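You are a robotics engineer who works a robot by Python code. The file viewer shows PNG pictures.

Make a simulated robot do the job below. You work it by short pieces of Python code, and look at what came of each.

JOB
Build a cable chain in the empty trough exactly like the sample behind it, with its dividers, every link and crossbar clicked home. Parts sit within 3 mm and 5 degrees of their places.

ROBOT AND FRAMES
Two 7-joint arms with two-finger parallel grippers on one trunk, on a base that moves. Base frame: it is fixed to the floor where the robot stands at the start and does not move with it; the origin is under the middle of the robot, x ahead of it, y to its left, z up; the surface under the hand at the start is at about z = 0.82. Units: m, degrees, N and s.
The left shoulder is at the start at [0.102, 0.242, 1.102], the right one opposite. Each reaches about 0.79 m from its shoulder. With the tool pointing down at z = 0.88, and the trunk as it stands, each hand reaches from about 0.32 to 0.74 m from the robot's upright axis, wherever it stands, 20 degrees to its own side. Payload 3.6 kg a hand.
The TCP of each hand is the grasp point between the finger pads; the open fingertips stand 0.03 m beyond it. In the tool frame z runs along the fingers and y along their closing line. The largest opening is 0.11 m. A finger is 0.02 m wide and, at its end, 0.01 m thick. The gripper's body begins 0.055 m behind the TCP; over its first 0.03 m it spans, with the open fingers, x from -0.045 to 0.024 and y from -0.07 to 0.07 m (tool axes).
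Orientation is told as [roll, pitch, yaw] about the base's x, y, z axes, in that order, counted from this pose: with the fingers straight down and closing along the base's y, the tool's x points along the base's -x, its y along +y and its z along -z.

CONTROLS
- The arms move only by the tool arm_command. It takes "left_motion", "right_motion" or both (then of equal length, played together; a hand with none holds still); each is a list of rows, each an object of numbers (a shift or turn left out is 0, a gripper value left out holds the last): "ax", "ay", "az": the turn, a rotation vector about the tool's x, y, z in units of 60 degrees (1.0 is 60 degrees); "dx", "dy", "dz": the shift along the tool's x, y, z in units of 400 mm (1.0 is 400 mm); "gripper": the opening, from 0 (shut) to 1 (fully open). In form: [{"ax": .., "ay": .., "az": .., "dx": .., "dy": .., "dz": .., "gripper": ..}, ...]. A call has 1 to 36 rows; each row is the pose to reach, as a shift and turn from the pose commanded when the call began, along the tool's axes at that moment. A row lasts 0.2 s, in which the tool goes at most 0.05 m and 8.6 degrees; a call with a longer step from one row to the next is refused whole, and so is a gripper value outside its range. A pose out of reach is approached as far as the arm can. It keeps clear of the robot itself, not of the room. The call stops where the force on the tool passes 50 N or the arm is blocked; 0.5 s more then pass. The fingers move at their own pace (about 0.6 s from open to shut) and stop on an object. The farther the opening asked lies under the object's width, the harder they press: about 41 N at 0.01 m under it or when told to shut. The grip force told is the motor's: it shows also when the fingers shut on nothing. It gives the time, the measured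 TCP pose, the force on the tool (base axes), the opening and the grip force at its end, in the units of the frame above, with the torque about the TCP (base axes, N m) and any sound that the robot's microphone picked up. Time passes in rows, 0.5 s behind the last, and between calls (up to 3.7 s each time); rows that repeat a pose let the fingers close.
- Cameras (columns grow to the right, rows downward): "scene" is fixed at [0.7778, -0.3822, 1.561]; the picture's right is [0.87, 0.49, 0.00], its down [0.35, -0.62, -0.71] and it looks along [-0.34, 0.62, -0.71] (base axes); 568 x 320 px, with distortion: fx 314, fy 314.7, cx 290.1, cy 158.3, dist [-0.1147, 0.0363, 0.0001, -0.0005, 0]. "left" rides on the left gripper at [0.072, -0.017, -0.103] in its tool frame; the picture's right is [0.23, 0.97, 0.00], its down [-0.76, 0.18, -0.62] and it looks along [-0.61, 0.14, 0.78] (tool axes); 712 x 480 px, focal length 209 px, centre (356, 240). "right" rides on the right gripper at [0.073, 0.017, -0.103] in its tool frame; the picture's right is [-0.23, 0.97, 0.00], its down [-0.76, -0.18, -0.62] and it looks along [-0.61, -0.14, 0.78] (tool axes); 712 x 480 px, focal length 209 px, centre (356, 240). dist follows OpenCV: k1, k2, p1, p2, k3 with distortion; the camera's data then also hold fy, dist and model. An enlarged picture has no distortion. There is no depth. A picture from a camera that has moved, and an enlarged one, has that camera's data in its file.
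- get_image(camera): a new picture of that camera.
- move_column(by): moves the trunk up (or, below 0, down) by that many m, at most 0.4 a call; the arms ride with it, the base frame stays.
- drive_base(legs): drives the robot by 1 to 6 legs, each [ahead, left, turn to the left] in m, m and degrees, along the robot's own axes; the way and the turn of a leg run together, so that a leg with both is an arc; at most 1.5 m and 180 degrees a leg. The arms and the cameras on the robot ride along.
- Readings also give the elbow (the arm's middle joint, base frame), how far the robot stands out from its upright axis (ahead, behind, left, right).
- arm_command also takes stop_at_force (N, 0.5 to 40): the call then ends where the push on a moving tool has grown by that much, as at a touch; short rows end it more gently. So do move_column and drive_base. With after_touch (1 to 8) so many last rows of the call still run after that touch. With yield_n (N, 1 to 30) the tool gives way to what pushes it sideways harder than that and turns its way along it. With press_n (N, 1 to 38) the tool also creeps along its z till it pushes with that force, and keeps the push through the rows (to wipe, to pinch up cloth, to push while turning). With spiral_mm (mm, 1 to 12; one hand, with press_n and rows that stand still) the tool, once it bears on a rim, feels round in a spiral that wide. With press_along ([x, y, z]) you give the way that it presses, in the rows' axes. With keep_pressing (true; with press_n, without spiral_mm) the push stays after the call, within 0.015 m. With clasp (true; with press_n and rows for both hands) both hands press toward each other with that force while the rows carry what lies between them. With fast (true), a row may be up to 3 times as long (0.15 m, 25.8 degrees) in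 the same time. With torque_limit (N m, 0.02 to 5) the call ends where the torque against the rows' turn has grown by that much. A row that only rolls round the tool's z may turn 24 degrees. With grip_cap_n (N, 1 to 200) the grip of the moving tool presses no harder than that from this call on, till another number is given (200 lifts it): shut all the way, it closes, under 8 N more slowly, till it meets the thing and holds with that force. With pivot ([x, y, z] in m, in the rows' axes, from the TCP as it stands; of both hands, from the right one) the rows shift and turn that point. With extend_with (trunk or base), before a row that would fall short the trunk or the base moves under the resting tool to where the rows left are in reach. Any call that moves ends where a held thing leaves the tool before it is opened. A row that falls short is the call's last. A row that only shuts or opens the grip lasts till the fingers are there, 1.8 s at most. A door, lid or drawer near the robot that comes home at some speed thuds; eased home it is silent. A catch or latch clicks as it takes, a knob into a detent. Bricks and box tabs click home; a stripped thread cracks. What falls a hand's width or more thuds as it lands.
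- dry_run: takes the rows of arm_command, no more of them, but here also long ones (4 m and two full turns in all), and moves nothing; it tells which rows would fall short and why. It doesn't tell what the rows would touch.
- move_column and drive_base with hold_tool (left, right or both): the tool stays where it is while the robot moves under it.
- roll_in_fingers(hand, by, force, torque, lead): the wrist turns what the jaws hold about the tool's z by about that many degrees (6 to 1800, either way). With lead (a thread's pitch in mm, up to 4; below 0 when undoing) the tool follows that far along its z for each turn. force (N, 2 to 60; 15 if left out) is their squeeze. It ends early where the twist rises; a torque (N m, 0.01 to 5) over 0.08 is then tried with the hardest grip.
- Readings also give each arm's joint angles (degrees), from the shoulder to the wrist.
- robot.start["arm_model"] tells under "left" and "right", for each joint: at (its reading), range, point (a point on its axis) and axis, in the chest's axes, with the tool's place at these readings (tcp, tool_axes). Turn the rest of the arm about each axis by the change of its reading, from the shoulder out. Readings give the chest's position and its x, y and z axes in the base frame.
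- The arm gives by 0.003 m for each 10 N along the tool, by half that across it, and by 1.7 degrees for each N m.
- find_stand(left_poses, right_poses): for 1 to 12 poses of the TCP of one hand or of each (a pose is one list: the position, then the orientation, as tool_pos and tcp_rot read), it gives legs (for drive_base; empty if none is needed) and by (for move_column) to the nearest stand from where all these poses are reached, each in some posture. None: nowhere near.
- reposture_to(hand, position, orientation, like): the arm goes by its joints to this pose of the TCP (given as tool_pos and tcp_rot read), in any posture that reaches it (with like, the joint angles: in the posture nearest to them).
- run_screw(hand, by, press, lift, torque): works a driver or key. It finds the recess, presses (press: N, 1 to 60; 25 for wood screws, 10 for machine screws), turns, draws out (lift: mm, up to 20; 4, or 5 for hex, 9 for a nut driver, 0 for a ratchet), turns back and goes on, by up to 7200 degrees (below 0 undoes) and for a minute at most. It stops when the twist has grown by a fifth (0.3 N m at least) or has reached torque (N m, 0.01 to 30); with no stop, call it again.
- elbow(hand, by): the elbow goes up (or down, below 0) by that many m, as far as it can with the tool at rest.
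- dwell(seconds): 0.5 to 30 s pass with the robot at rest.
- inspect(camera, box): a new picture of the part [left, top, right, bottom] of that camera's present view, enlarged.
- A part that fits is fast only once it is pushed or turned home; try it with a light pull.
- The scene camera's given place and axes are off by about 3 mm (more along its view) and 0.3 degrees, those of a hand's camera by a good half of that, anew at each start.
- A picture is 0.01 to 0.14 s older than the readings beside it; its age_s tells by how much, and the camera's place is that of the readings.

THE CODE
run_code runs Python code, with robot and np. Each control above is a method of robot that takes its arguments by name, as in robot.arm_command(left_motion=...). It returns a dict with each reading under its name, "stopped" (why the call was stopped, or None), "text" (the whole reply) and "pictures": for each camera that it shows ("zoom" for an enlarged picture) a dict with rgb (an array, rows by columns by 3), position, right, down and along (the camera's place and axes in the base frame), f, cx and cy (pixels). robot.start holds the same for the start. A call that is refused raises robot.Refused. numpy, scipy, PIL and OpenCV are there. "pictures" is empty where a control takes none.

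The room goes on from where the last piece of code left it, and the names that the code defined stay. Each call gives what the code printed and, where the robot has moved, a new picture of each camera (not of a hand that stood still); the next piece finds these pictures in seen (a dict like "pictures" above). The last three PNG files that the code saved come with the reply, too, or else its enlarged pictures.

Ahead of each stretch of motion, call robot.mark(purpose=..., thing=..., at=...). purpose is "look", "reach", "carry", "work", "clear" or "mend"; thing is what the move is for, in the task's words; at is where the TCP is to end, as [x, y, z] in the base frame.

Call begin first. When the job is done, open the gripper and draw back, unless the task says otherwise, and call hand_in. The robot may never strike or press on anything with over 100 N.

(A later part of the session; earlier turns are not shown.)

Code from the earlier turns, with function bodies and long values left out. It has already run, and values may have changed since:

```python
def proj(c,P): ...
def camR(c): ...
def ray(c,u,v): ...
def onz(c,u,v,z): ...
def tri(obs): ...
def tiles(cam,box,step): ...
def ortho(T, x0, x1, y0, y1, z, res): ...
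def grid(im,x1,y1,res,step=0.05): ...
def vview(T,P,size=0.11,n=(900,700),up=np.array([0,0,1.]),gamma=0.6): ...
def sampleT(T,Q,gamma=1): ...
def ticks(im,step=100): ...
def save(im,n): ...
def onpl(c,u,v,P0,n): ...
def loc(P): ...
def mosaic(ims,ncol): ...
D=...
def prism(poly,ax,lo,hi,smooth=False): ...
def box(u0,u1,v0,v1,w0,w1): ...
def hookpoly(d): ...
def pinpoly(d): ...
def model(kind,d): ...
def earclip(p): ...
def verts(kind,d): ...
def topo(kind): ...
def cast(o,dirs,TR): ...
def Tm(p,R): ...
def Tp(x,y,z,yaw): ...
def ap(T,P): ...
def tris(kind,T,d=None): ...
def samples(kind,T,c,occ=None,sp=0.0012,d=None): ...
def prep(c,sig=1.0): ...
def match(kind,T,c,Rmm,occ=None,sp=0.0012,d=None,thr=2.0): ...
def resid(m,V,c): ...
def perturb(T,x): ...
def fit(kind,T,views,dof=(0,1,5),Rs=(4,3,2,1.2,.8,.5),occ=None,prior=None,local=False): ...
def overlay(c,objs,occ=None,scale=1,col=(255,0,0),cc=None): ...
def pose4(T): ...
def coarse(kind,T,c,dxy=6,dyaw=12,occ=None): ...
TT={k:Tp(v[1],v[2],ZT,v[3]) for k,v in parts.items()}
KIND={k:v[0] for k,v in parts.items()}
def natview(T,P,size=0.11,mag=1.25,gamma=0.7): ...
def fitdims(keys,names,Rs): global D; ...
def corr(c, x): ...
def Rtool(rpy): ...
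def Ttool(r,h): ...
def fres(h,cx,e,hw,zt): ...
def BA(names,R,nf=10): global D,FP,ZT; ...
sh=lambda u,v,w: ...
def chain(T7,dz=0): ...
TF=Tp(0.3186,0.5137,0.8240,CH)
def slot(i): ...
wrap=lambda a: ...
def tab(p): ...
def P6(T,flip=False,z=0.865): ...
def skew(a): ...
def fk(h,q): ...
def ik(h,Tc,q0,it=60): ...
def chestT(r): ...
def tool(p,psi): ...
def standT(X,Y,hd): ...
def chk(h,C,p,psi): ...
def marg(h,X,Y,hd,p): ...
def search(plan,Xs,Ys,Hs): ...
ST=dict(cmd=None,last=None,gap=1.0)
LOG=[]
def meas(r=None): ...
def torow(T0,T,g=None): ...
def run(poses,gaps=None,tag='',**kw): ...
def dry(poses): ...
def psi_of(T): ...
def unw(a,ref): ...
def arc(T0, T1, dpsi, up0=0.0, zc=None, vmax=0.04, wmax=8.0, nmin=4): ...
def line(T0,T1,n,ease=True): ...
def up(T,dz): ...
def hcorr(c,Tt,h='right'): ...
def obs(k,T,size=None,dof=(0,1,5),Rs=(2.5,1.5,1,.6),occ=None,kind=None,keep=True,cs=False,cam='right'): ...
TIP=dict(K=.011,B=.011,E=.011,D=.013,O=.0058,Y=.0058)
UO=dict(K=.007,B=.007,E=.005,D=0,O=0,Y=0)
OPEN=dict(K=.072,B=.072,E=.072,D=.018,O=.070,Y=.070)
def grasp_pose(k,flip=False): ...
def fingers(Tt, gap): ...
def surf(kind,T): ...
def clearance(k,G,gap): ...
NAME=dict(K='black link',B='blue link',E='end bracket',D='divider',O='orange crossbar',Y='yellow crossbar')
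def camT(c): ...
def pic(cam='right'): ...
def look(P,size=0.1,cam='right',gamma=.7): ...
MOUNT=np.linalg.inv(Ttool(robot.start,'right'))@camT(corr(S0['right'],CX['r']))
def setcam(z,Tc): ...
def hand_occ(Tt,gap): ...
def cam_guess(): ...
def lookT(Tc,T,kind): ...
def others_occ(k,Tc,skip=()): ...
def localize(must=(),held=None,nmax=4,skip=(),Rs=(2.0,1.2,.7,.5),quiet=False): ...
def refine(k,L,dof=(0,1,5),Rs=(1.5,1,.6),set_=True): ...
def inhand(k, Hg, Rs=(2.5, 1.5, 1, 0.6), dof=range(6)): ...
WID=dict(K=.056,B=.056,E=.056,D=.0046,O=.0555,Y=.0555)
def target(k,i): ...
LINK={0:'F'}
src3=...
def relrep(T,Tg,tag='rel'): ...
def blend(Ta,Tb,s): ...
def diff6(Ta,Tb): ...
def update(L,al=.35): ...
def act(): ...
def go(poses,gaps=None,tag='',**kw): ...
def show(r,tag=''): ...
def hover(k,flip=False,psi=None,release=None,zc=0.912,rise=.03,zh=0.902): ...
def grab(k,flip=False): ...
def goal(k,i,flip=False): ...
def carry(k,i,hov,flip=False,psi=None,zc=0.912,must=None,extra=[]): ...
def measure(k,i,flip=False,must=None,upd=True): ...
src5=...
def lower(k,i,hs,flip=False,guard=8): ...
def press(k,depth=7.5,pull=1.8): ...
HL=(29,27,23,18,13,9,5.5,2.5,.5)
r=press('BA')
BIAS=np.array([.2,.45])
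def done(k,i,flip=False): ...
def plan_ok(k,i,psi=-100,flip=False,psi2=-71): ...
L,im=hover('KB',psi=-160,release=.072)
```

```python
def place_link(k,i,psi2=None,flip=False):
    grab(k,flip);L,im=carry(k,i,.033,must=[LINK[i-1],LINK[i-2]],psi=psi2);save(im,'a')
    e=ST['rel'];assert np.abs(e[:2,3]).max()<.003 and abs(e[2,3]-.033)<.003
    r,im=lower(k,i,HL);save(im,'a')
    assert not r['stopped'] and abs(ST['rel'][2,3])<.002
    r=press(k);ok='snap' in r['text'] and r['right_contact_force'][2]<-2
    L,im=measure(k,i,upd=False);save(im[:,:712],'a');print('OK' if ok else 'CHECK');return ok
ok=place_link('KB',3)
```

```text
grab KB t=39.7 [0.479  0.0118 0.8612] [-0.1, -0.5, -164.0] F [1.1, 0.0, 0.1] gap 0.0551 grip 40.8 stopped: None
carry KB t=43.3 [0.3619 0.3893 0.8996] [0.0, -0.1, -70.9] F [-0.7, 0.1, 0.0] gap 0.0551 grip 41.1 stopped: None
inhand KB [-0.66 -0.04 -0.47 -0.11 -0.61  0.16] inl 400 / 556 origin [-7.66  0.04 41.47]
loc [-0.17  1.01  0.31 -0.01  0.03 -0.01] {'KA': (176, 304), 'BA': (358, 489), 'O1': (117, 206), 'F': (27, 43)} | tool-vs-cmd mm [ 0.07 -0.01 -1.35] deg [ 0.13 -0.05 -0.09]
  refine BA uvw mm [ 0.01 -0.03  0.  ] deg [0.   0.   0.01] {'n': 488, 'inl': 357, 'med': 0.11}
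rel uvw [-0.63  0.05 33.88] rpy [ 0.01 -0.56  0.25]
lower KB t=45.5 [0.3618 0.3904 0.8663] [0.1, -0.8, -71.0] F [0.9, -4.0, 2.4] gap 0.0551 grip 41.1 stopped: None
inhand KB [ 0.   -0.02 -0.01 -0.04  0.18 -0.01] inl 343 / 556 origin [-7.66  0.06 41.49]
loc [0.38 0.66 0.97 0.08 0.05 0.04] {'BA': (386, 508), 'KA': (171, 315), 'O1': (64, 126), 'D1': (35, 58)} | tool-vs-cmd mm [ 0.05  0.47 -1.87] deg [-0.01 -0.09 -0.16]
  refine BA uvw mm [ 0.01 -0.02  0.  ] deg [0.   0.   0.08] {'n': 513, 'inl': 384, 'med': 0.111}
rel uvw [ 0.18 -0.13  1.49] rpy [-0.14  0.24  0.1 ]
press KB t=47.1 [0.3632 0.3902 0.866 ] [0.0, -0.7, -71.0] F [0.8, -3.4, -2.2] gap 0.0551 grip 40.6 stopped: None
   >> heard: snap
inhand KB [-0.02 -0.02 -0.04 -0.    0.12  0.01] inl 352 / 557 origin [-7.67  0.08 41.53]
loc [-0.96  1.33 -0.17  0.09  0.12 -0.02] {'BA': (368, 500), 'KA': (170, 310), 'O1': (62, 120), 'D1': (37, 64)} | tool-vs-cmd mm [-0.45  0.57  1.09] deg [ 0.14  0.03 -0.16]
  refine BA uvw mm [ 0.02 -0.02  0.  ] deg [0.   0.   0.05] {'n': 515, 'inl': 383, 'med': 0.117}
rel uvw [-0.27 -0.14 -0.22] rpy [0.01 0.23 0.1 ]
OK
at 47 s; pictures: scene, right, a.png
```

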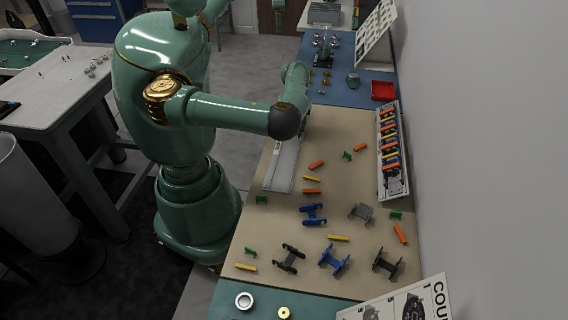

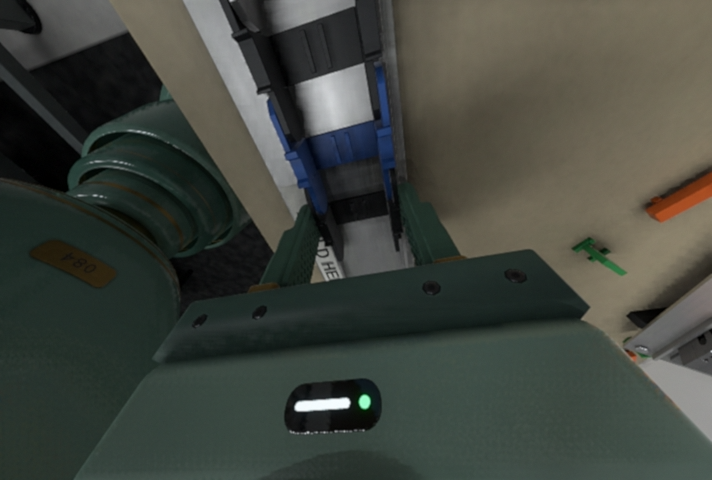

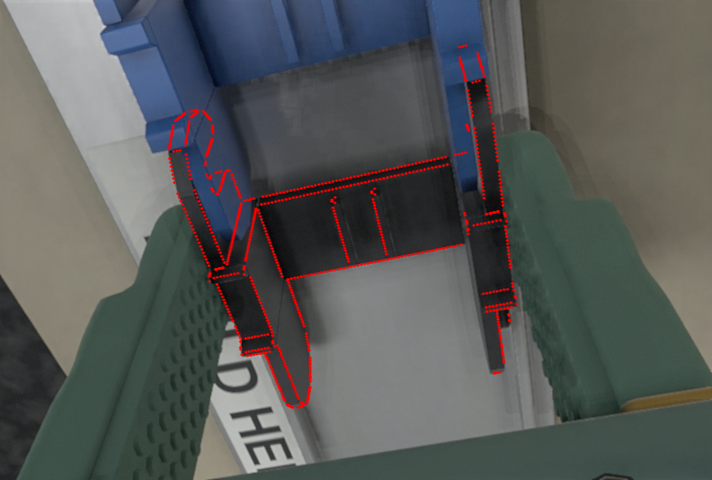

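```python
BIAS=np.array([-.1,.4])
_grab=grab
def grab(k,flip=False):
    ST['err']=ST['err']*np.array([.6,.6,.8,0,0,.5]);return _grab(k,flip)
_press=press
def press(k,depth=7.5,pull=2.3): return _press(k,depth,pull)
done('KB',3)
assert plan_ok('BB',4,psi=-140)
L,im=hover('BB',psi=-140,release=.072);save(im,'a')
ok=place_link('BB',4)
```

```text
dry BB -142 every row is in reach
open t=48.1 [0.3633 0.3905 0.8658] [-0.3, -0.6, -71.0] F [0.5, -0.3, -0.4] gap 0.0721 grip 0.0 stopped: None
hover BB t=51.1 [0.593  0.0921 0.9018] [0.2, 0.0, -142.4] F [0.6, -0.4, 0.0] gap 0.0721 grip 0.0 stopped: None
loc [ 0.33 -0.31 -0.06  0.17  0.05  0.23] {'BB': (446, 538), 'BC': (527, 762), 'Y2': (122, 164), 'O3': (124, 186)} | tool-vs-cmd mm [-0.14  2.44  0.11] deg [0.06 0.12 0.15]
  refine BB uvw mm [0.   0.02 0.  ] deg [ 0.   0.  -0.1] {'n': 539, 'inl': 445, 'med': 0.098}
grab BB t=53.1 [0.5906 0.0973 0.8608] [0.2, 0.0, -142.2] F [-0.3, -0.1, 0.0] gap 0.0551 grip 41.0 stopped: None
carry BB t=56.5 [0.3786 0.348  0.8982] [-0.1, 0.2, -71.0] F [-0.2, -0.2, -1.0] gap 0.0551 grip 41.3 stopped: None
inhand BB [-0.38  0.05  0.1   0.11 -0.19  0.15] inl 461 / 593 origin [-7.38 -0.05 40.9 ]
loc [-0.37  0.73 -0.93 -0.07 -0.    0.03] {'KB': (324, 482), 'BA': (219, 307), 'D1': (133, 184), 'O1': (66, 128)} | tool-vs-cmd mm [1.19 1.06 0.66] deg [0.14 0.07 0.03]
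  refine KB uvw mm [ 0.01 -0.05  0.  ] deg [0.   0.   0.11] {'n': 482, 'inl': 323, 'med': 0.148}
rel uvw [ 0.86 -0.91 32.43] rpy [ 0.25 -0.26  0.12]
lower BB t=58.8 [0.3773 0.3468 0.8655] [0.2, -0.4, -71.1] F [2.1, 2.2, 1.5] gap 0.0551 grip 41.3 stopped: None
inhand BB [0.05 0.03 0.02 0.1  0.32 0.03] inl 419 / 601 origin [-7.34 -0.08 40.88]
loc [-0.76  0.78  0.22  0.09  0.04 -0.08] {'KB': (340, 500), 'BA': (231, 306), 'D1': (118, 181)} | tool-vs-cmd mm [ 0.31  0.61 -0.31] deg [0.04 0.02 0.08]
  refine KB uvw mm [-0.01  0.02  0.  ] deg [ 0.    0.   -0.02] {'n': 503, 'inl': 342, 'med': 0.154}
rel uvw [-0.53  0.48  1.27] rpy [ 0.05  0.34 -0.03]
press BB t=60.5 [0.3772 0.3464 0.8649] [0.2, -0.3, -71.0] F [1.2, 4.9, -5.8] gap 0.0551 grip 41.2 stopped: None
   >> heard: snap
inhand BB [ 0.01  0.01 -0.02  0.07 -0.05 -0.03] inl 393 / 597 origin [-7.33 -0.09 40.9 ]
loc [-0.16  1.07  0.07  0.17  0.04 -0.  ] {'KB': (344, 512), 'BA': (228, 308), 'D1': (112, 178)} | tool-vs-cmd mm [0.59 1.05 2.48] deg [ 0.03  0.15 -0.05]
  refine KB uvw mm [-0.01  0.01  0.  ] deg [ 0.    0.   -0.03] {'n': 513, 'inl': 343, 'med': 0.163}
rel uvw [-0.17  0.02  0.23] rpy [0.1  0.16 0.07]
OK
at 61 s; pictures: scene, right, a.png
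```

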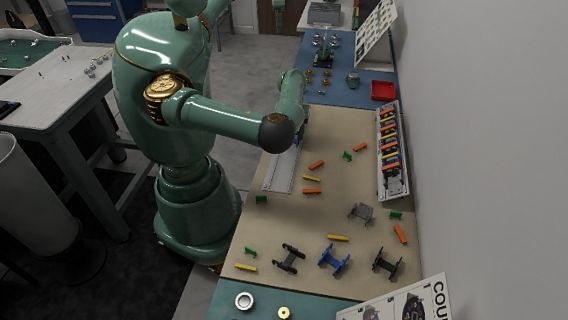

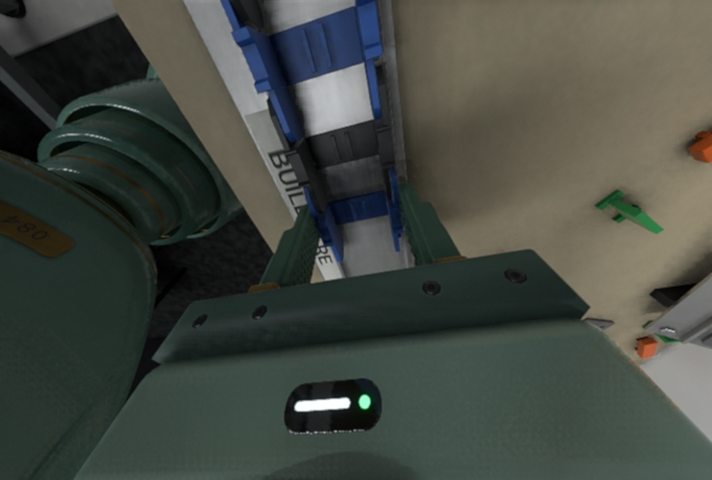

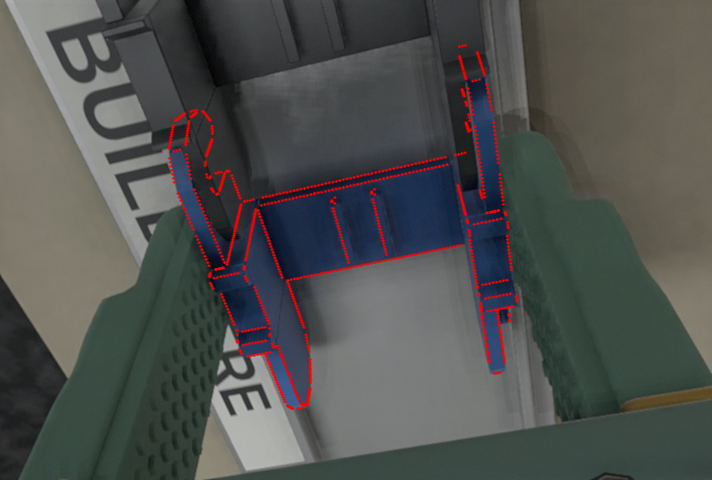

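```python
BIAS=np.array([0,.25])
_lower=lower
def lower(k,i,hs,flip=False,guard=8):
    ST['err']=ST['err']*np.array([.65,.65,1,.5,.5,.6]);return _lower(k,i,hs,flip,guard)
done('BB',4)
assert plan_ok('KC',5,psi=0)
L,im=hover('KC',psi=0,release=.072);save(im,'a')
ok=place_link('KC',5)
```

```text
dry KC 1 every row is in reach
open t=62.0 [0.376  0.3462 0.8642] [0.1, -0.1, -71.0] F [0.0, 0.1, -0.4] gap 0.0719 grip 0.2 stopped: None
hover KC t=67.2 [ 0.5888 -0.0595  0.905 ] [0.0, -0.2, 0.5] F [0.5, -0.4, 0.2] gap 0.0719 grip 0.1 stopped: None
loc [-0.11 -0.25 -0.49 -0.07  0.07  0.04] {'KC': (412, 548), 'D3': (118, 135), 'Y3': (134, 151), 'BC': (122, 170)} | tool-vs-cmd mm [-0.29 -0.29 -2.66] deg [ 0.12 -0.11  0.28]
  refine KC uvw mm [ 0.05 -0.06  0.  ] deg [ 0.    0.   -0.05] {'n': 548, 'inl': 433, 'med': 0.084}
grab KC t=69.2 [ 0.5868 -0.0591  0.8605] [0.0, 0.1, 0.6] F [0.2, -1.4, 0.6] gap 0.0553 grip 41.2 stopped: None
carry KC t=72.6 [0.3933 0.3033 0.8976] [0.2, 0.2, -70.9] F [-0.5, 0.1, -0.5] gap 0.0553 grip 40.7 stopped: None
inhand KC [-0.28  0.04  0.3   0.09 -0.25  0.18] inl 447 / 585 origin [-7.28 -0.04 40.7 ]
loc [ 0.29  1.18 -0.08 -0.06  0.19 -0.08] {'KB': (170, 309), 'BB': (349, 485), 'D1': (121, 201), 'O2': (83, 105)} | tool-vs-cmd mm [0.5  1.42 0.73] deg [0.03 0.2  0.04]
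  refine BB uvw mm [-0.    0.01  0.  ] deg [0.   0.   0.02] {'n': 486, 'inl': 353, 'med': 0.112}
rel uvw [ 0.37 -1.36 32.55] rpy [ 0.12 -0.45  0.15]
lower KC t=74.7 [0.392  0.3041 0.8658] [0.3, -0.2, -71.3] F [0.1, -0.6, -0.5] gap 0.0553 grip 40.8 stopped: None
inhand KC [-0.05 -0.02 -0.09  0.01  0.17  0.04] inl 368 / 585 origin [-7.33 -0.02 40.79]
loc [ 0.09  0.6   0.56 -0.07 -0.02 -0.09] {'BB': (396, 512), 'KB': (173, 310), 'D1': (123, 201), 'O2': (58, 89)} | tool-vs-cmd mm [ 0.23  1.   -1.59] deg [-0.17  0.01  0.33]
  refine BB uvw mm [-0.01  0.    0.  ] deg [0.   0.   0.07] {'n': 510, 'inl': 388, 'med': 0.116}
rel uvw [-0.06 -0.25  2.48] rpy [-0.17  0.23 -0.27]
Traceback (most recent call last):
  File "code48", line 9, in <module>
    ok=place_link('KC',5)
  File "code46", line 6, in place_link
    assert not r['stopped'] and abs(ST['rel'][2,3])<.002
           ^^^^^^^^^^^^^^^^^^^^^^^^^^^^^^^^^^^^^^^^^^^^^
AssertionError
at 75 s; pictures: scene, right, a.png
```

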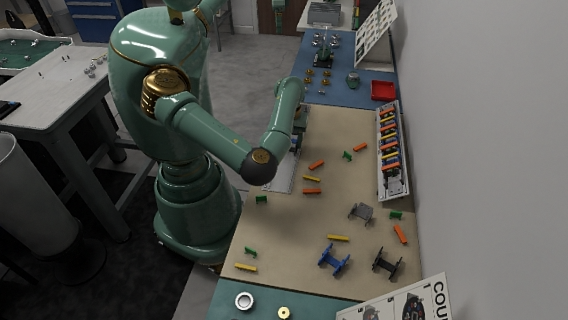

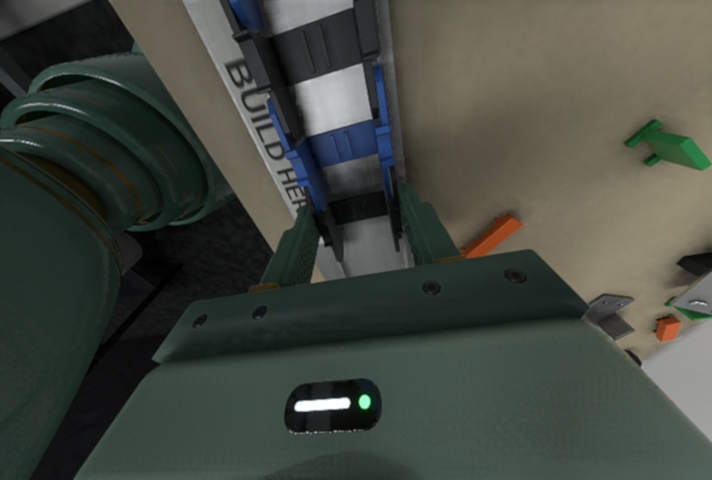

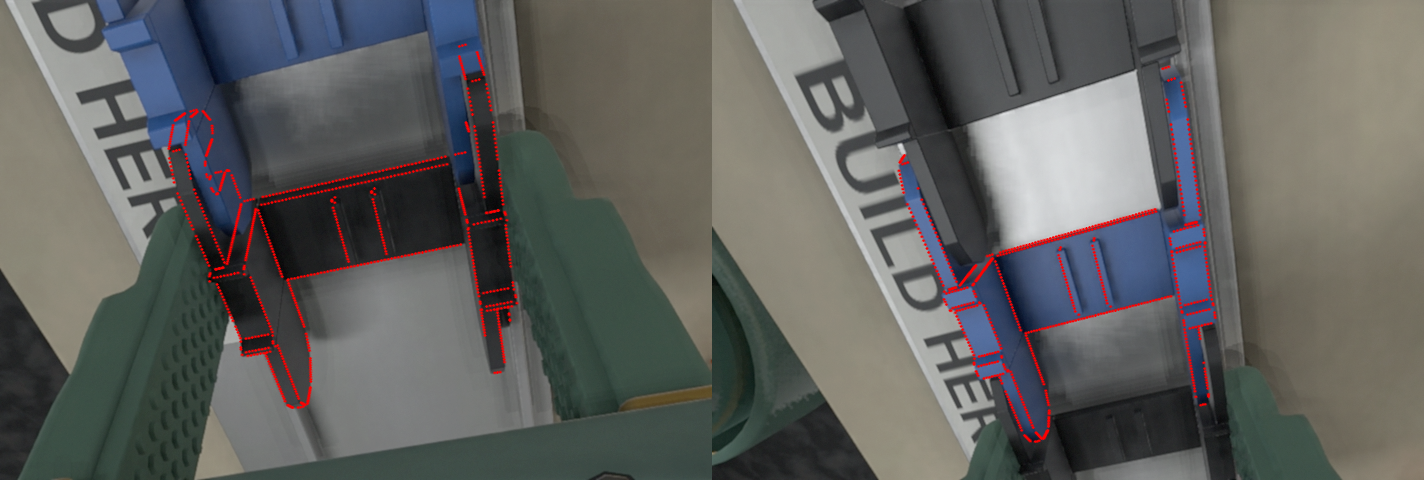

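```python
def press(k,depth=7.0,pull=1.7,hlast=.5):
    Fz=max(ST['last']['right_contact_force'][2],0);off=ST['rel'][2,3]*1000-Fz/2.7-hlast
    print('z offset',round(off,2));ST['seat']=up(ST['seat'],-off/1000);return _press(k,depth,pull)
def place_link(k,i,psi2=None,flip=False):
    grab(k,flip);L,im=carry(k,i,.033,must=[LINK[i-1],LINK[i-2]],psi=psi2);save(im,'a')
    e=ST['rel'];assert np.abs(e[:2,3]).max()<.003 and abs(e[2,3]-.033)<.003
    r,im=lower(k,i,HL);save(im,'a')
    assert not r['stopped'] and abs(ST['rel'][2,3])<.004
    return finish(k,i)
def finish(k,i,flip=False,**kw):
    r=press(k,**kw);ok=('snap' in r['text'] or 'click' in r['text']) and r['right_contact_force'][2]<-1.8
    L,im=measure(k,i,flip,upd=False);save(im[:,:712],'a');print('OK' if ok else 'CHECK');return ok
ok=finish('KC',5)
```

```text
z offset 1.98
press KC t=76.3 [0.3923 0.3029 0.865 ] [0.2, -0.2, -71.3] F [0.6, -0.9, -3.3] gap 0.0553 grip 41.4 stopped: None
   >> heard: snap
inhand KC [-0.02 -0.01 -0.05  0.01  0.32 -0.02] inl 369 / 588 origin [-7.34 -0.01 40.84]
loc [-0.07  1.42  0.17  0.   -0.05 -0.1 ] {'BB': (374, 503), 'KB': (163, 306), 'D1': (114, 191), 'O2': (43, 84)} | tool-vs-cmd mm [-0.03  0.98 -0.18] deg [-0.1   0.05  0.3 ]
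  refine BB uvw mm [-0.05  0.03  0.  ] deg [0. 0. 0.] {'n': 501, 'inl': 383, 'med': 0.157}
rel uvw [-0.32 -0.2   0.23] rpy [-0.09  0.51 -0.27]
OK
at 76 s; pictures: scene, a.png
```

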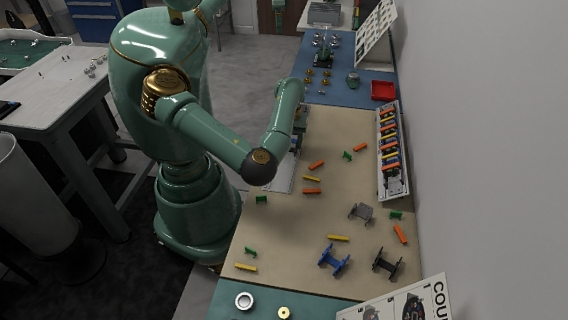

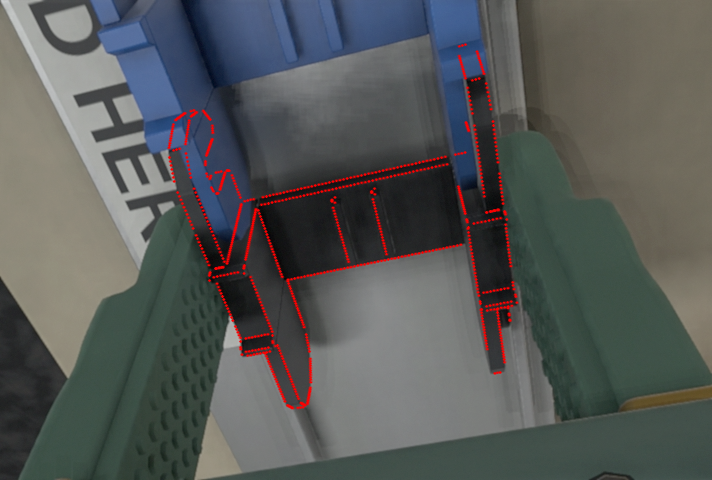

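```python
done('KC',5)
assert plan_ok('BC',6,psi=-100)
L,im=hover('BC',psi=-100,release=.072);save(im,'a')
ok=place_link('BC',6)
```

```text
dry BC -99 every row is in reach
open t=77.0 [0.3932 0.3045 0.8675] [0.1, -0.3, -71.4] F [-0.1, -0.2, 0.3] gap 0.0722 grip 0.1 stopped: None
hover BC t=80.4 [ 0.6944 -0.0017  0.9028] [0.3, 0.0, -99.4] F [0.7, -0.5, -0.3] gap 0.0722 grip 0.1 stopped: None
loc [ 0.72 -0.61  0.34  0.12  0.04  0.07] {'BC': (432, 547), 'KD': (288, 473), 'Y2': (58, 67), 'O3': (45, 83)} | tool-vs-cmd mm [-2.11  0.87 -1.51] deg [-0.2   0.05 -0.15]
  refine BC uvw mm [ 0.01 -0.01  0.  ] deg [ 0.    0.   -0.01] {'n': 547, 'inl': 430, 'med': 0.103}
grab BC t=82.9 [ 0.6936 -0.0007  0.8607] [0.1, 0.0, -99.8] F [0.5, -0.1, -0.4] gap 0.0554 grip 41.1 stopped: None
carry BC t=86.6 [0.4074 0.2605 0.9002] [0.1, 0.1, -71.4] F [0.6, -1.2, 0.1] gap 0.0554 grip 41.0 stopped: None
inhand BC [ 0.22  0.02 -0.49  0.07 -0.33  0.29] inl 438 / 580 origin [-6.78 -0.02 41.49]
loc [-0.77  1.06  0.28 -0.24 -0.03 -0.1 ] {'KC': (282, 482), 'BB': (218, 299), 'O2': (142, 180), 'D1': (134, 210)} | tool-vs-cmd mm [ 1.54  0.17 -2.28] deg [-0.02 -0.19  0.53]
  refine KC uvw mm [-0.13 -0.04  0.  ] deg [ 0.    0.   -0.26] {'n': 483, 'inl': 312, 'med': 0.163}
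rel uvw [ 1.62 -0.1  34.82] rpy [ 0.04 -0.15 -0.24]
lower BC t=88.8 [0.407  0.2602 0.8668] [0.1, -0.2, -71.0] F [0.2, -0.7, 3.8] gap 0.0554 grip 40.2 stopped: None
inhand BC [-0.01  0.02 -0.07  0.08  0.34  0.07] inl 395 / 583 origin [-6.79 -0.03 41.56]
loc [-0.29  0.32  0.62 -0.11 -0.07 -0.07] {'KC': (320, 508), 'BB': (225, 308), 'O2': (141, 180), 'D1': (32, 74)} | tool-vs-cmd mm [ 0.58  0.15 -2.33] deg [-0.04 -0.01  0.  ]
  refine KC uvw mm [-0.04 -0.04  0.  ] deg [ 0.    0.   -0.21] {'n': 512, 'inl': 334, 'med': 0.184}
rel uvw [-0.02  0.14  1.27] rpy [0.04 0.29 0.27]
z offset -0.64
press BC t=90.5 [0.4072 0.2599 0.8659] [0.0, -0.2, -70.9] F [-1.7, -0.6, -2.3] gap 0.0554 grip 40.6 stopped: None
   >> heard: snap
inhand BC [0.   0.02 0.   0.03 0.08 0.01] inl 377 / 583 origin [-6.79 -0.06 41.56]
loc [-0.57  0.71 -0.47 -0.18 -0.05 -0.05] {'KC': (319, 508), 'BB': (214, 306), 'O2': (138, 179), 'D1': (30, 64)} | tool-vs-cmd mm [0.47 0.4  0.35] deg [ 0.14 -0.1  -0.02]
  refine KC uvw mm [-0.02 -0.08  0.  ] deg [ 0.    0.   -0.14] {'n': 507, 'inl': 327, 'med': 0.177}
rel uvw [-0.22  0.04  0.45] rpy [0.25 0.46 0.31]
OK
at 91 s; pictures: scene, right, a.png
```

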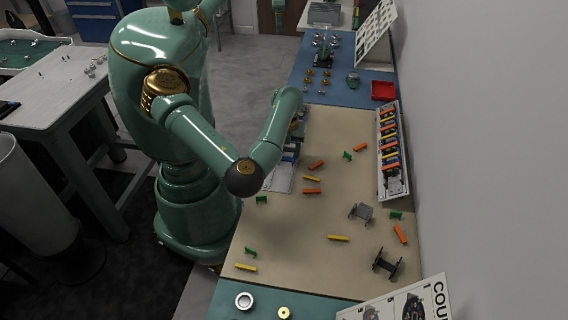

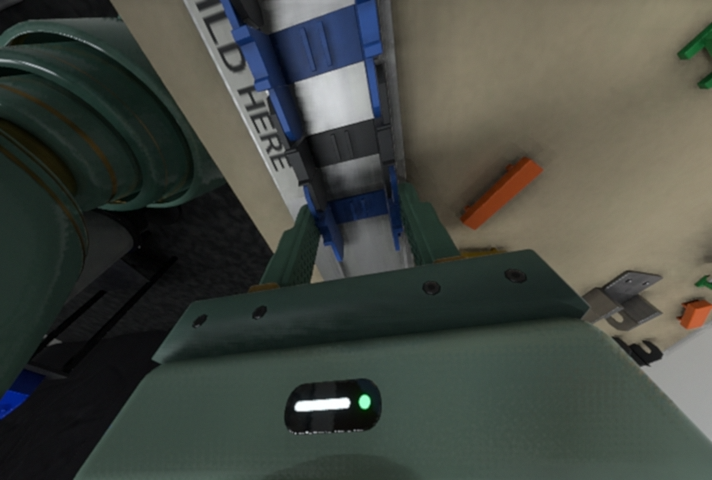

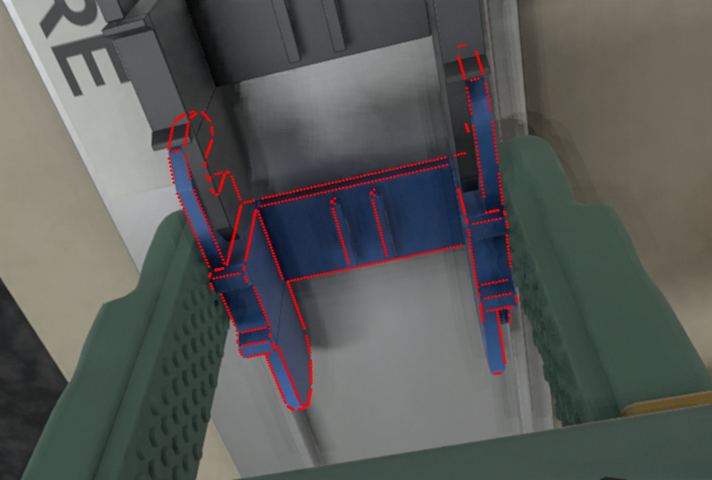

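```python
TIP['D']=.014
done('BC',6)
assert plan_ok('D1',1,psi=-22,flip=True)
L,im=hover('D1',flip=True,psi=-22,release=.070);save(im,'a')
```

```text
dry D1 -22 every row is in reach
open t=91.1 [0.4089 0.2602 0.8666] [-0.1, -0.2, -71.0] F [0.0, -0.5, -0.1] gap 0.0701 grip 0.0 stopped: None
hover D1 t=93.8 [0.5847 0.3608 0.9033] [0.0, 0.0, -22.3] F [0.0, 0.1, 1.0] gap 0.0181 grip 0.1 stopped: None
loc [-0.37  0.9  -0.33 -0.11 -0.   -0.11] {'D1': (152, 187), 'BC': (210, 454), 'O1': (166, 185), 'O2': (40, 184)} | tool-vs-cmd mm [-1.42  3.06 -0.63] deg [ 0.19 -0.08  0.08]
  refine D1 uvw mm [-0.14  0.12  0.  ] deg [ 0.    0.   -0.09] {'n': 186, 'inl': 170, 'med': 0.11}
at 94 s; pictures: scene, right, a.png
```

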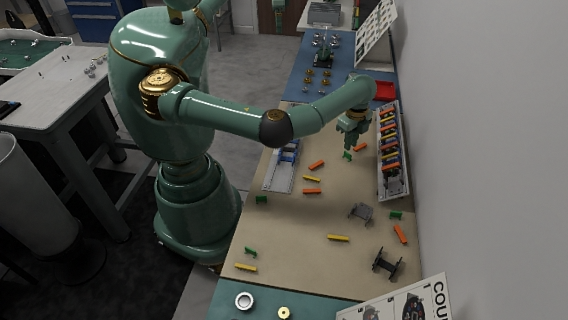

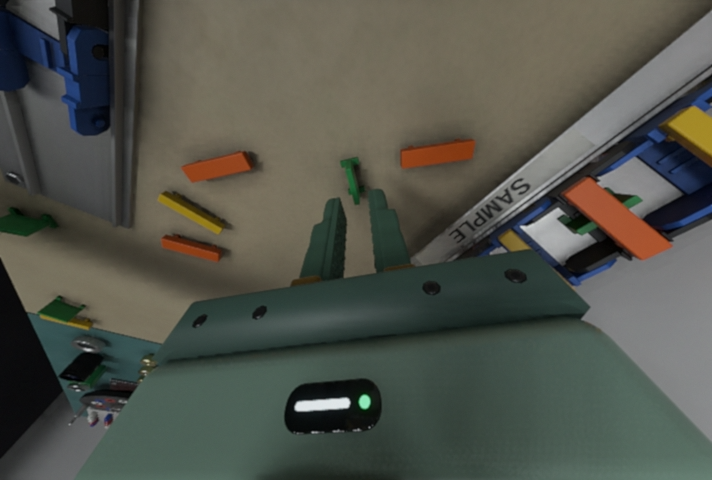

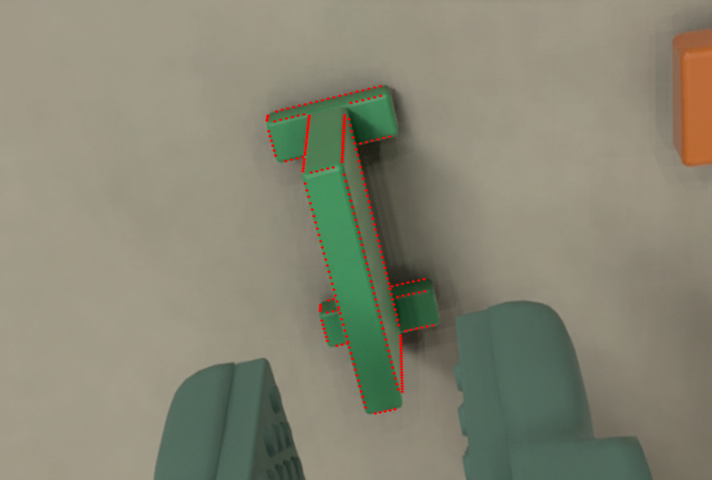

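```python
def carry_div(k,i,flip,psi=None,h=.0065):
    Tt=goal(k,i,flip)@np.linalg.inv(ST['held'][1]);Hv=up(Tt,.036)
    a0=unw(psi_of(ST['cmd']),ST['psi']);a1=unw(psi_of(Hv),-100 if psi is None else psi);ST['psi']=a1
    path=arc(ST['cmd'],Hv,a1-a0,up0=.030,zc=max(.914,Hv[2,3]+.008))+[up(Tt,z) for z in(.027,.018,.011,h+.001,h)]
    robot.mark(purpose='carry',thing=NAME[KIND[k]],at=[float(v) for v in Tt[:3,3]])
    ST['err']=np.zeros(6);r=run(path,None,'carry '+k);assert not r['stopped']
    return measure(k,i,flip,must=[LINK[i],LINK[i-1]])
grab('D1',True);L,im=carry_div('D1',1,True);save(im,'a')
```

```text
grab D1 t=96.0 [0.5829 0.3583 0.8643] [0.0, 0.0, -22.3] F [-0.7, -0.2, 0.0] gap 0.0036 grip 41.0 stopped: None
carry D1 t=99.3 [0.3342 0.4717 0.8739] [0.0, 0.2, -70.7] F [0.0, 0.4, 0.3] gap 0.0036 grip 41.3 stopped: None
inhand D1 [-0.82  0.25  0.43  0.07  1.19  0.47] inl 75 / 95 origin [ 0.82  0.25 43.57]
loc [ 0.51  0.05  0.48  0.01  0.04 -0.05] {'KA': (201, 241), 'F': (256, 365), 'BA': (41, 41)} | tool-vs-cmd mm [0.29 0.27 0.04] deg [ 0.04  0.2  -0.13]
  refine KA uvw mm [-0.01 -0.02  0.  ] deg [0.   0.   0.13] {'n': 238, 'inl': 191, 'med': 0.084}
rel uvw [-1.26  0.5   6.89] rpy [0.04 1.4  0.6 ]
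at 99 s; pictures: scene, right, a.png
```

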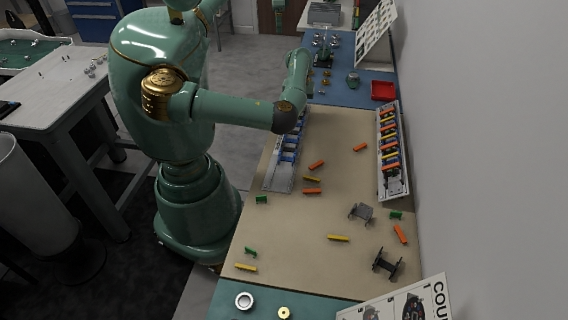

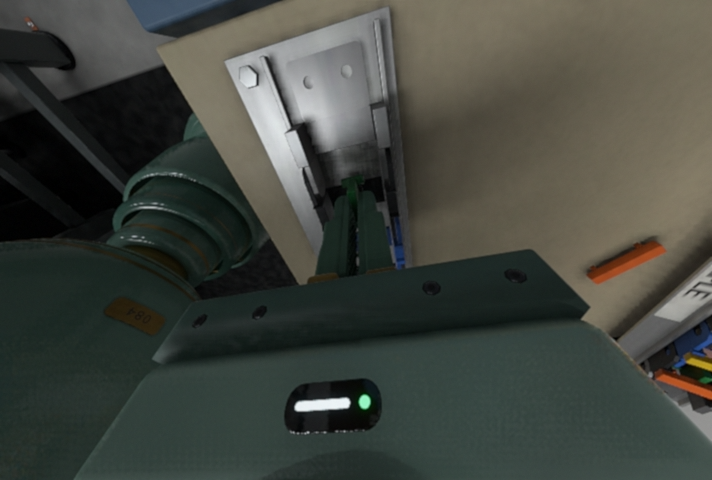

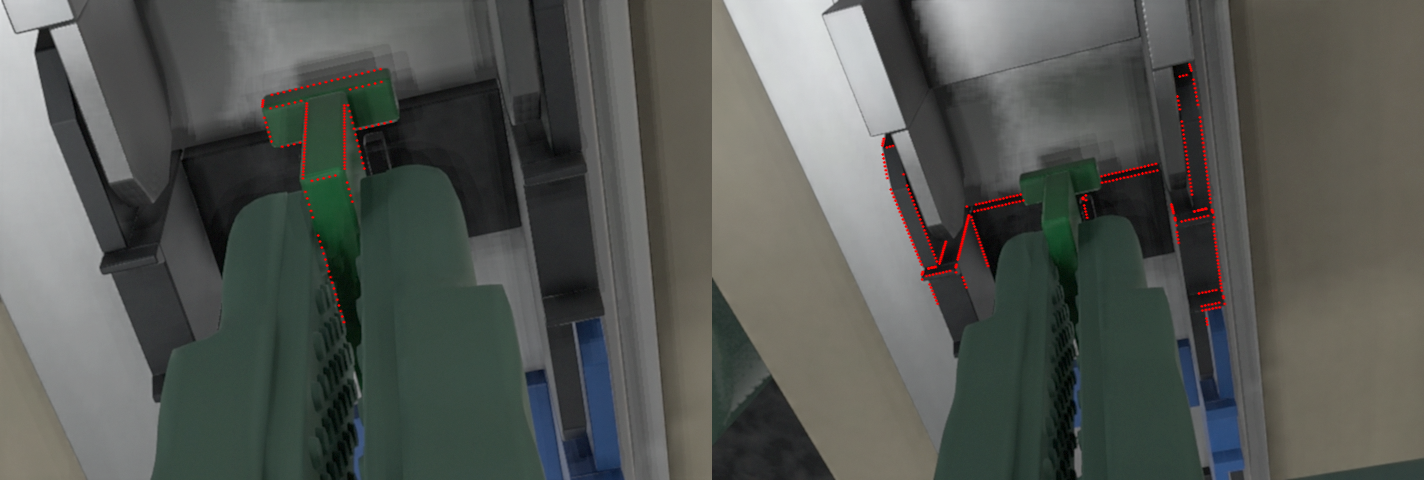

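```python
SIG=dict(K=[1,.5,.8,.5,1,.7],B=[1,.5,.8,.5,1,.7],E=[1,.5,.8,.5,1,.7],D=[1,.2,.3,.1,.1,.15],O=[1,.3,.4,.15,.4,.5],Y=[1,.3,.4,.15,.4,.7])
s_=src3[src3.index('def inhand'):].replace("np.array([1,.5,.8,.5,2,.7])*.2","np.array(SIG[KIND[k]])*.2");exec(s_)
Hg=np.linalg.inv(grasp_pose('D1',True))@TT['D1'];ST['held']=('D1',Hg)
H,im=inhand('D1',Hg);ST['held']=('D1',H);ST['rel']=relrep(L['Tt']@H,goal('D1',1,True))
z=setcam(lookT(cam_guess(),cam_guess()@np.linalg.inv(MOUNT)@H,'D'),MOUNT)
v=vview([z],ap(H,np.array([-.012,0,.01])),.035,(900,700),up=np.array([1.,0,0]),gamma=.9)
Hk=np.linalg.inv(L['Tt'])@TT['KA']
save(overlay(v,[('D',H),('K',Hk)],np.concatenate([hand_occ(np.eye(4),.0046),tris('D',H)])),'a')
```

```text
inhand D1 [-0.55  0.08  0.07  0.   -0.01  0.05] inl 73 / 95 origin [ 0.55  0.08 43.93]
rel uvw [-0.99  0.33  6.53] rpy [-0.03  0.19  0.18]
at 99 s; pictures: a.png
```

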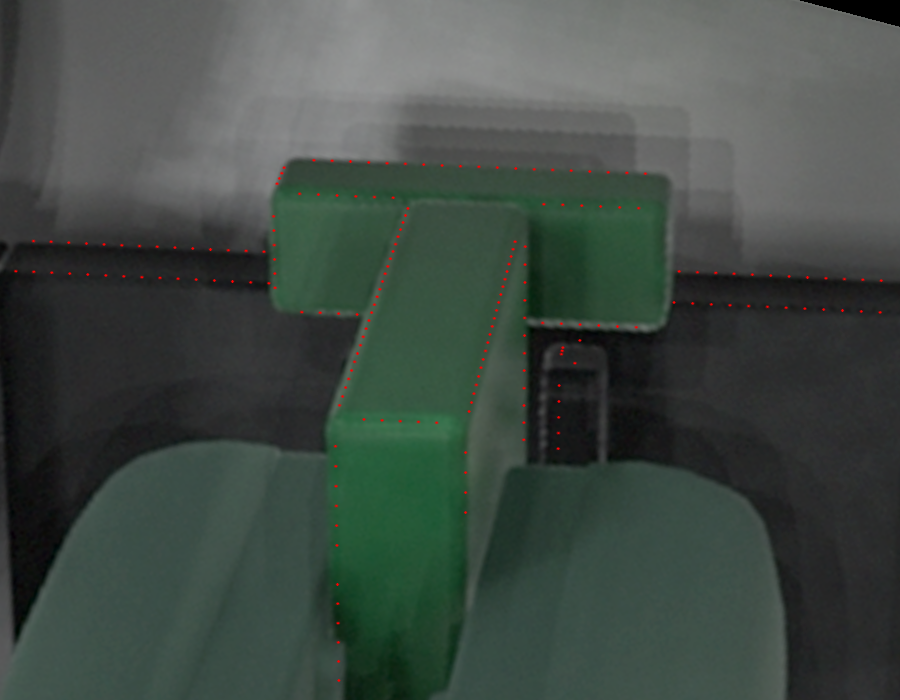

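```python
D.update(r0=3.0,r1=5.5)
def seat_div(k,i,flip):
    ST['err']=ST['err']*np.array([.9,.9,1,.3,.3,.5])
    Tt=goal(k,i,flip)@np.linalg.inv(ST['held'][1]);ST['seat']=Tt
    r=go([up(Tt,z/1000) for z in(5.8,5.2,4,2.5,1,0,-1,-1.3)],None,'seat '+k,stop_at_force=5)
    L,im=measure(k,i,flip,must=[LINK[i],LINK[i-1]],upd=False);return r,im
r,im=seat_div('D1',1,True);save(im,'a')
```

```text
seat D1 t=101.3 [0.3361 0.4707 0.8715] [0.1, 0.3, -71.2] F [0.6, -0.9, 0.6] gap 0.0036 grip 41.6 stopped: stopped in row 7 (right hand): the force on the tool changed by as much as was asked; the commanded pose now lies on the row's line, as far along as the tool got
   >> stopped in row 7 (right hand): the force on the tool changed by as much as was asked; the commanded pose now lies on the row's line, as far along as the tool got
inhand D1 [-0.01  0.02  0.1   0.   -0.01  0.04] inl 74 / 95 origin [ 0.56  0.11 43.83]
loc [ 0.45  0.91 -0.46  0.02  0.03 -0.07] {'KA': (190, 226), 'F': (233, 329), 'BA': (36, 36)} | tool-vs-cmd mm [ 0.31 -1.78  0.12] deg [0.12 0.02 0.06]
  refine KA uvw mm [-0.01 -0.03  0.  ] deg [0.   0.   0.15] {'n': 226, 'inl': 185, 'med': 0.08}
rel uvw [-0.76  0.8   3.56] rpy [-0.01  0.31 -0.26]
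at 101 s; pictures: scene, a.png
```

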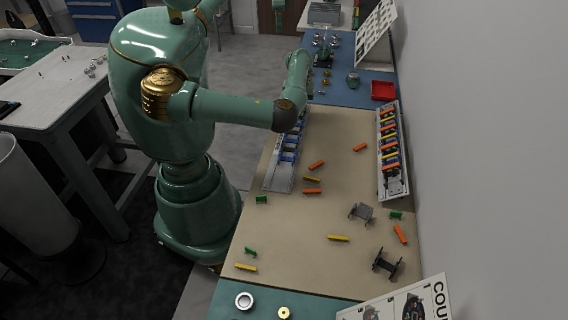

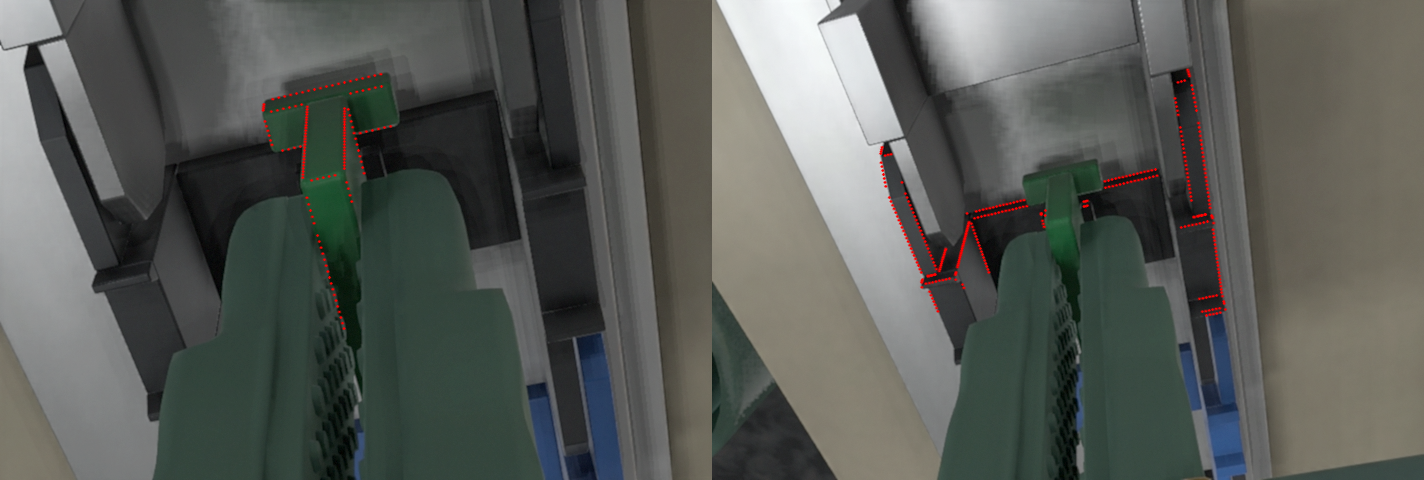

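```python
L=ST['L'];Tc_=perturb(ST['seat'],-ST['err']);Tc_[2,3]=L['Tt'][2,3]-ST['err'][2]/1000;ST['cmd']=Tc_
ST['err']=diff6(L['Tt'],ST['cmd']);print(ST['err']);ST['err'][3:]*=0
robot.mark(purpose='mend',thing='divider',at=[float(v) for v in ST['seat'][:3,3]])
Tt=goal('D1',1,True)@np.linalg.inv(ST['held'][1])
r=go([up(Tt,.0048),up(Tt,.0048)],None,'shift')
L,im=measure('D1',1,True,must=['KA','F'],upd=False);save(im[:,:712],'a')
```

```text
[ 0.6662  0.9498 -0.0269  0.3278  0.1337 -0.2605]
shift t=101.7 [0.3342 0.4687 0.8718] [0.1, 0.4, -71.2] F [-0.1, -0.5, 0.0] gap 0.0036 grip 40.9 stopped: None
inhand D1 [-0.05  0.01  0.1   0.01 -0.01  0.06] inl 79 / 95 origin [ 0.61  0.11 43.73]
loc [ 0.43  1.34 -0.43  0.    0.02 -0.  ] {'KA': (214, 247), 'F': (260, 366), 'BA': (46, 49)} | tool-vs-cmd mm [0.52 0.94 0.99] deg [0.01 0.36 0.23]
  refine KA uvw mm [ 0.01 -0.03  0.  ] deg [0.   0.   0.11] {'n': 246, 'inl': 211, 'med': 0.085}
rel uvw [-0.16  0.    3.94] rpy [-0.    0.35 -0.18]
at 102 s; pictures: scene, a.png
```

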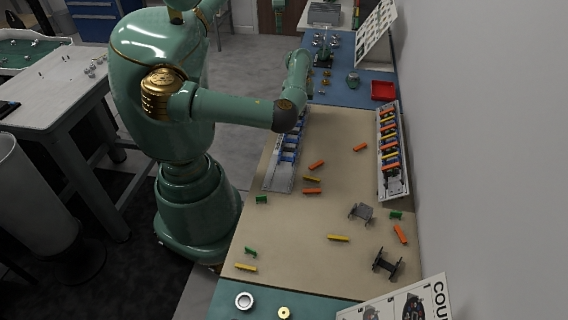

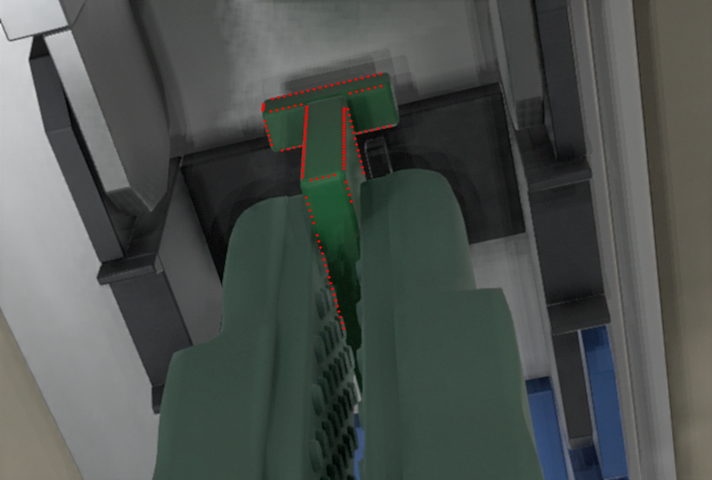

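```python
def run(poses,gaps=None,tag='',**kw):
    T0=ST['cmd'];rows=[torow(T0,T,None if gaps is None else gaps[i]) for i,T in enumerate(poses)]
    r=robot.arm_command(right_motion=rows,**kw);ST['last']=r;LOG.append((tag,{k:v for k,v in r.items() if k!='pictures'}))
    if r['stopped'] and 'stop_at_force' in kw:
        T=poses[-1].copy();T[2,3]=r['right_tool_pos'][2];ST['cmd']=T
    elif r['stopped'] or 'press_n' in kw: ST['cmd']=meas(r)
    else: ST['cmd']=poses[-1].copy()
    show(r,tag);return r
robot.mark(purpose='carry',thing='divider',at=[float(v) for v in Tt[:3,3]])
T0=ST['cmd'].copy();r=run([up(T0,-z/1000) for z in(1.5,3,4.5,5.5,6)],None,'seat',stop_at_force=5)
L,im=measure('D1',1,True,must=['KA','F'],upd=False);save(im[:,:712],'a')
```

```text
seat t=103.0 [0.3354 0.4691 0.8682] [0.1, 0.3, -71.3] F [-0.7, -1.3, 5.1] gap 0.0036 grip 41.1 stopped: None
inhand D1 [-0.13  0.01  0.07  0.01 -0.01  0.05] inl 78 / 95 origin [ 0.74  0.13 43.66]
loc [-0.46  0.71 -0.81  0.05  0.06  0.03] {'KA': (205, 252), 'F': (266, 366), 'BA': (44, 46)} | tool-vs-cmd mm [ 0.35  0.82 -0.8 ] deg [-0.02  0.25  0.24]
  refine KA uvw mm [ 0.   -0.01  0.  ] deg [0.   0.   0.08] {'n': 252, 'inl': 200, 'med': 0.09}
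rel uvw [-0.04 -0.07 -0.2 ] rpy [ 0.04  0.23 -0.13]
at 103 s; pictures: scene, right, a.png
```

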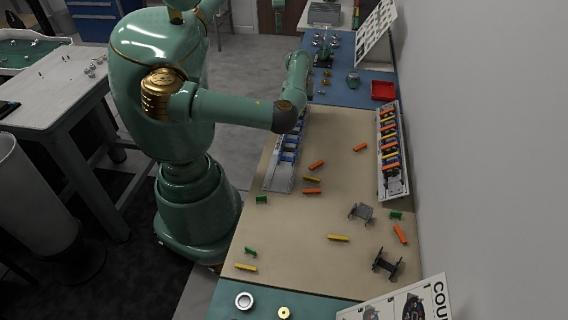

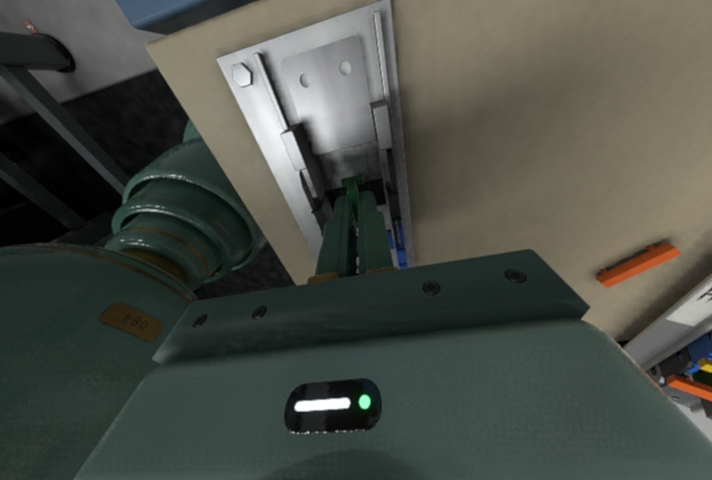

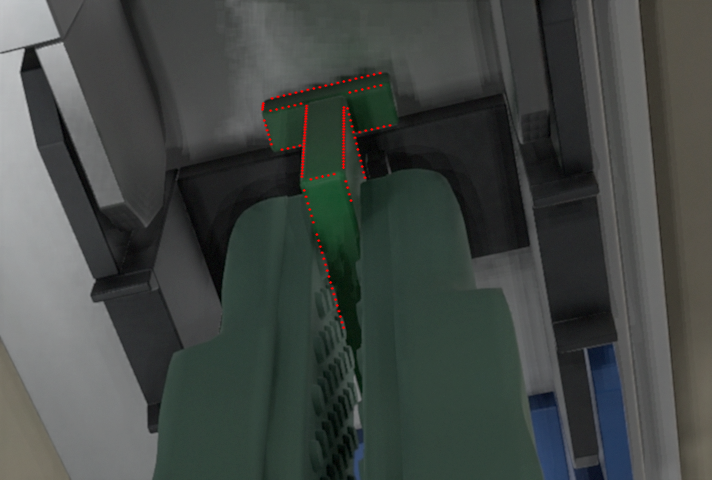

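```python
def grasp_pose(k,flip=False):
    kd=KIND[k];p=pose4(TT[k]@sh(UO[kd]*1000,0,0));return tool([p[0],p[1],p[2]+TIP[kd]+0.03],p[3]-(90 if kd in 'OY' else 180)+(180 if flip else 0))
WID.update(O=.0135,Y=.0095);OPEN.update(O=.028,Y=.024,D=.018);TIP.update(O=.0062,Y=.0062)
SIG.update(O=[.15,1,.35,.3,.15,.15],Y=[.15,1,.35,.3,.15,.15])
done('D1',1,True)
for k in('O1','O2','O3','O4','Y1','Y2','Y3'): print(k,clearance(k,grasp_pose(k),OPEN[KIND[k]]),round(psi_of(grasp_pose(k))))
assert plan_ok('D2',3,psi=-140)
L,im=hover('D2',psi=-140,release=.0115,rise=.026);save(im,'a')
```

```text
O1 (1, None) -117
O2 (np.float64(0.0322), 'Y1') -113
O3 (np.float64(0.0136), 'Y1') -149
O4 (np.float64(0.0343), 'D4') -47
Y1 (np.float64(0.0101), 'O2') -170
Y2 (np.float64(0.0471), 'E') -160
Y3 (np.float64(0.0069), 'D3') -164
dry D2 -142 every row is in reach
open t=104.0 [0.3357 0.4689 0.8679] [0.1, 0.3, -71.2] F [0.0, 0.1, 0.1] gap 0.012 grip 0.1 stopped: None
hover D2 t=107.3 [0.4272 0.0665 0.9008] [0.0, 0.3, -142.1] F [-0.4, 0.3, 0.4] gap 0.0175 grip 0.0 stopped: None
loc [ 0.03 -0.34  1.14  0.11  0.08  0.06] {'D2': (107, 184), 'BC': (234, 511), 'KC': (161, 297), 'Y3': (117, 184)} | tool-vs-cmd mm [-2.26 -0.15 -0.09] deg [ 0.23  0.28 -0.08]
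  refine D2 uvw mm [-0.52  0.12  0.  ] deg [ 0.    0.   -0.22] {'n': 185, 'inl': 138, 'med': 0.101}
at 107 s; pictures: scene, right, a.png
```

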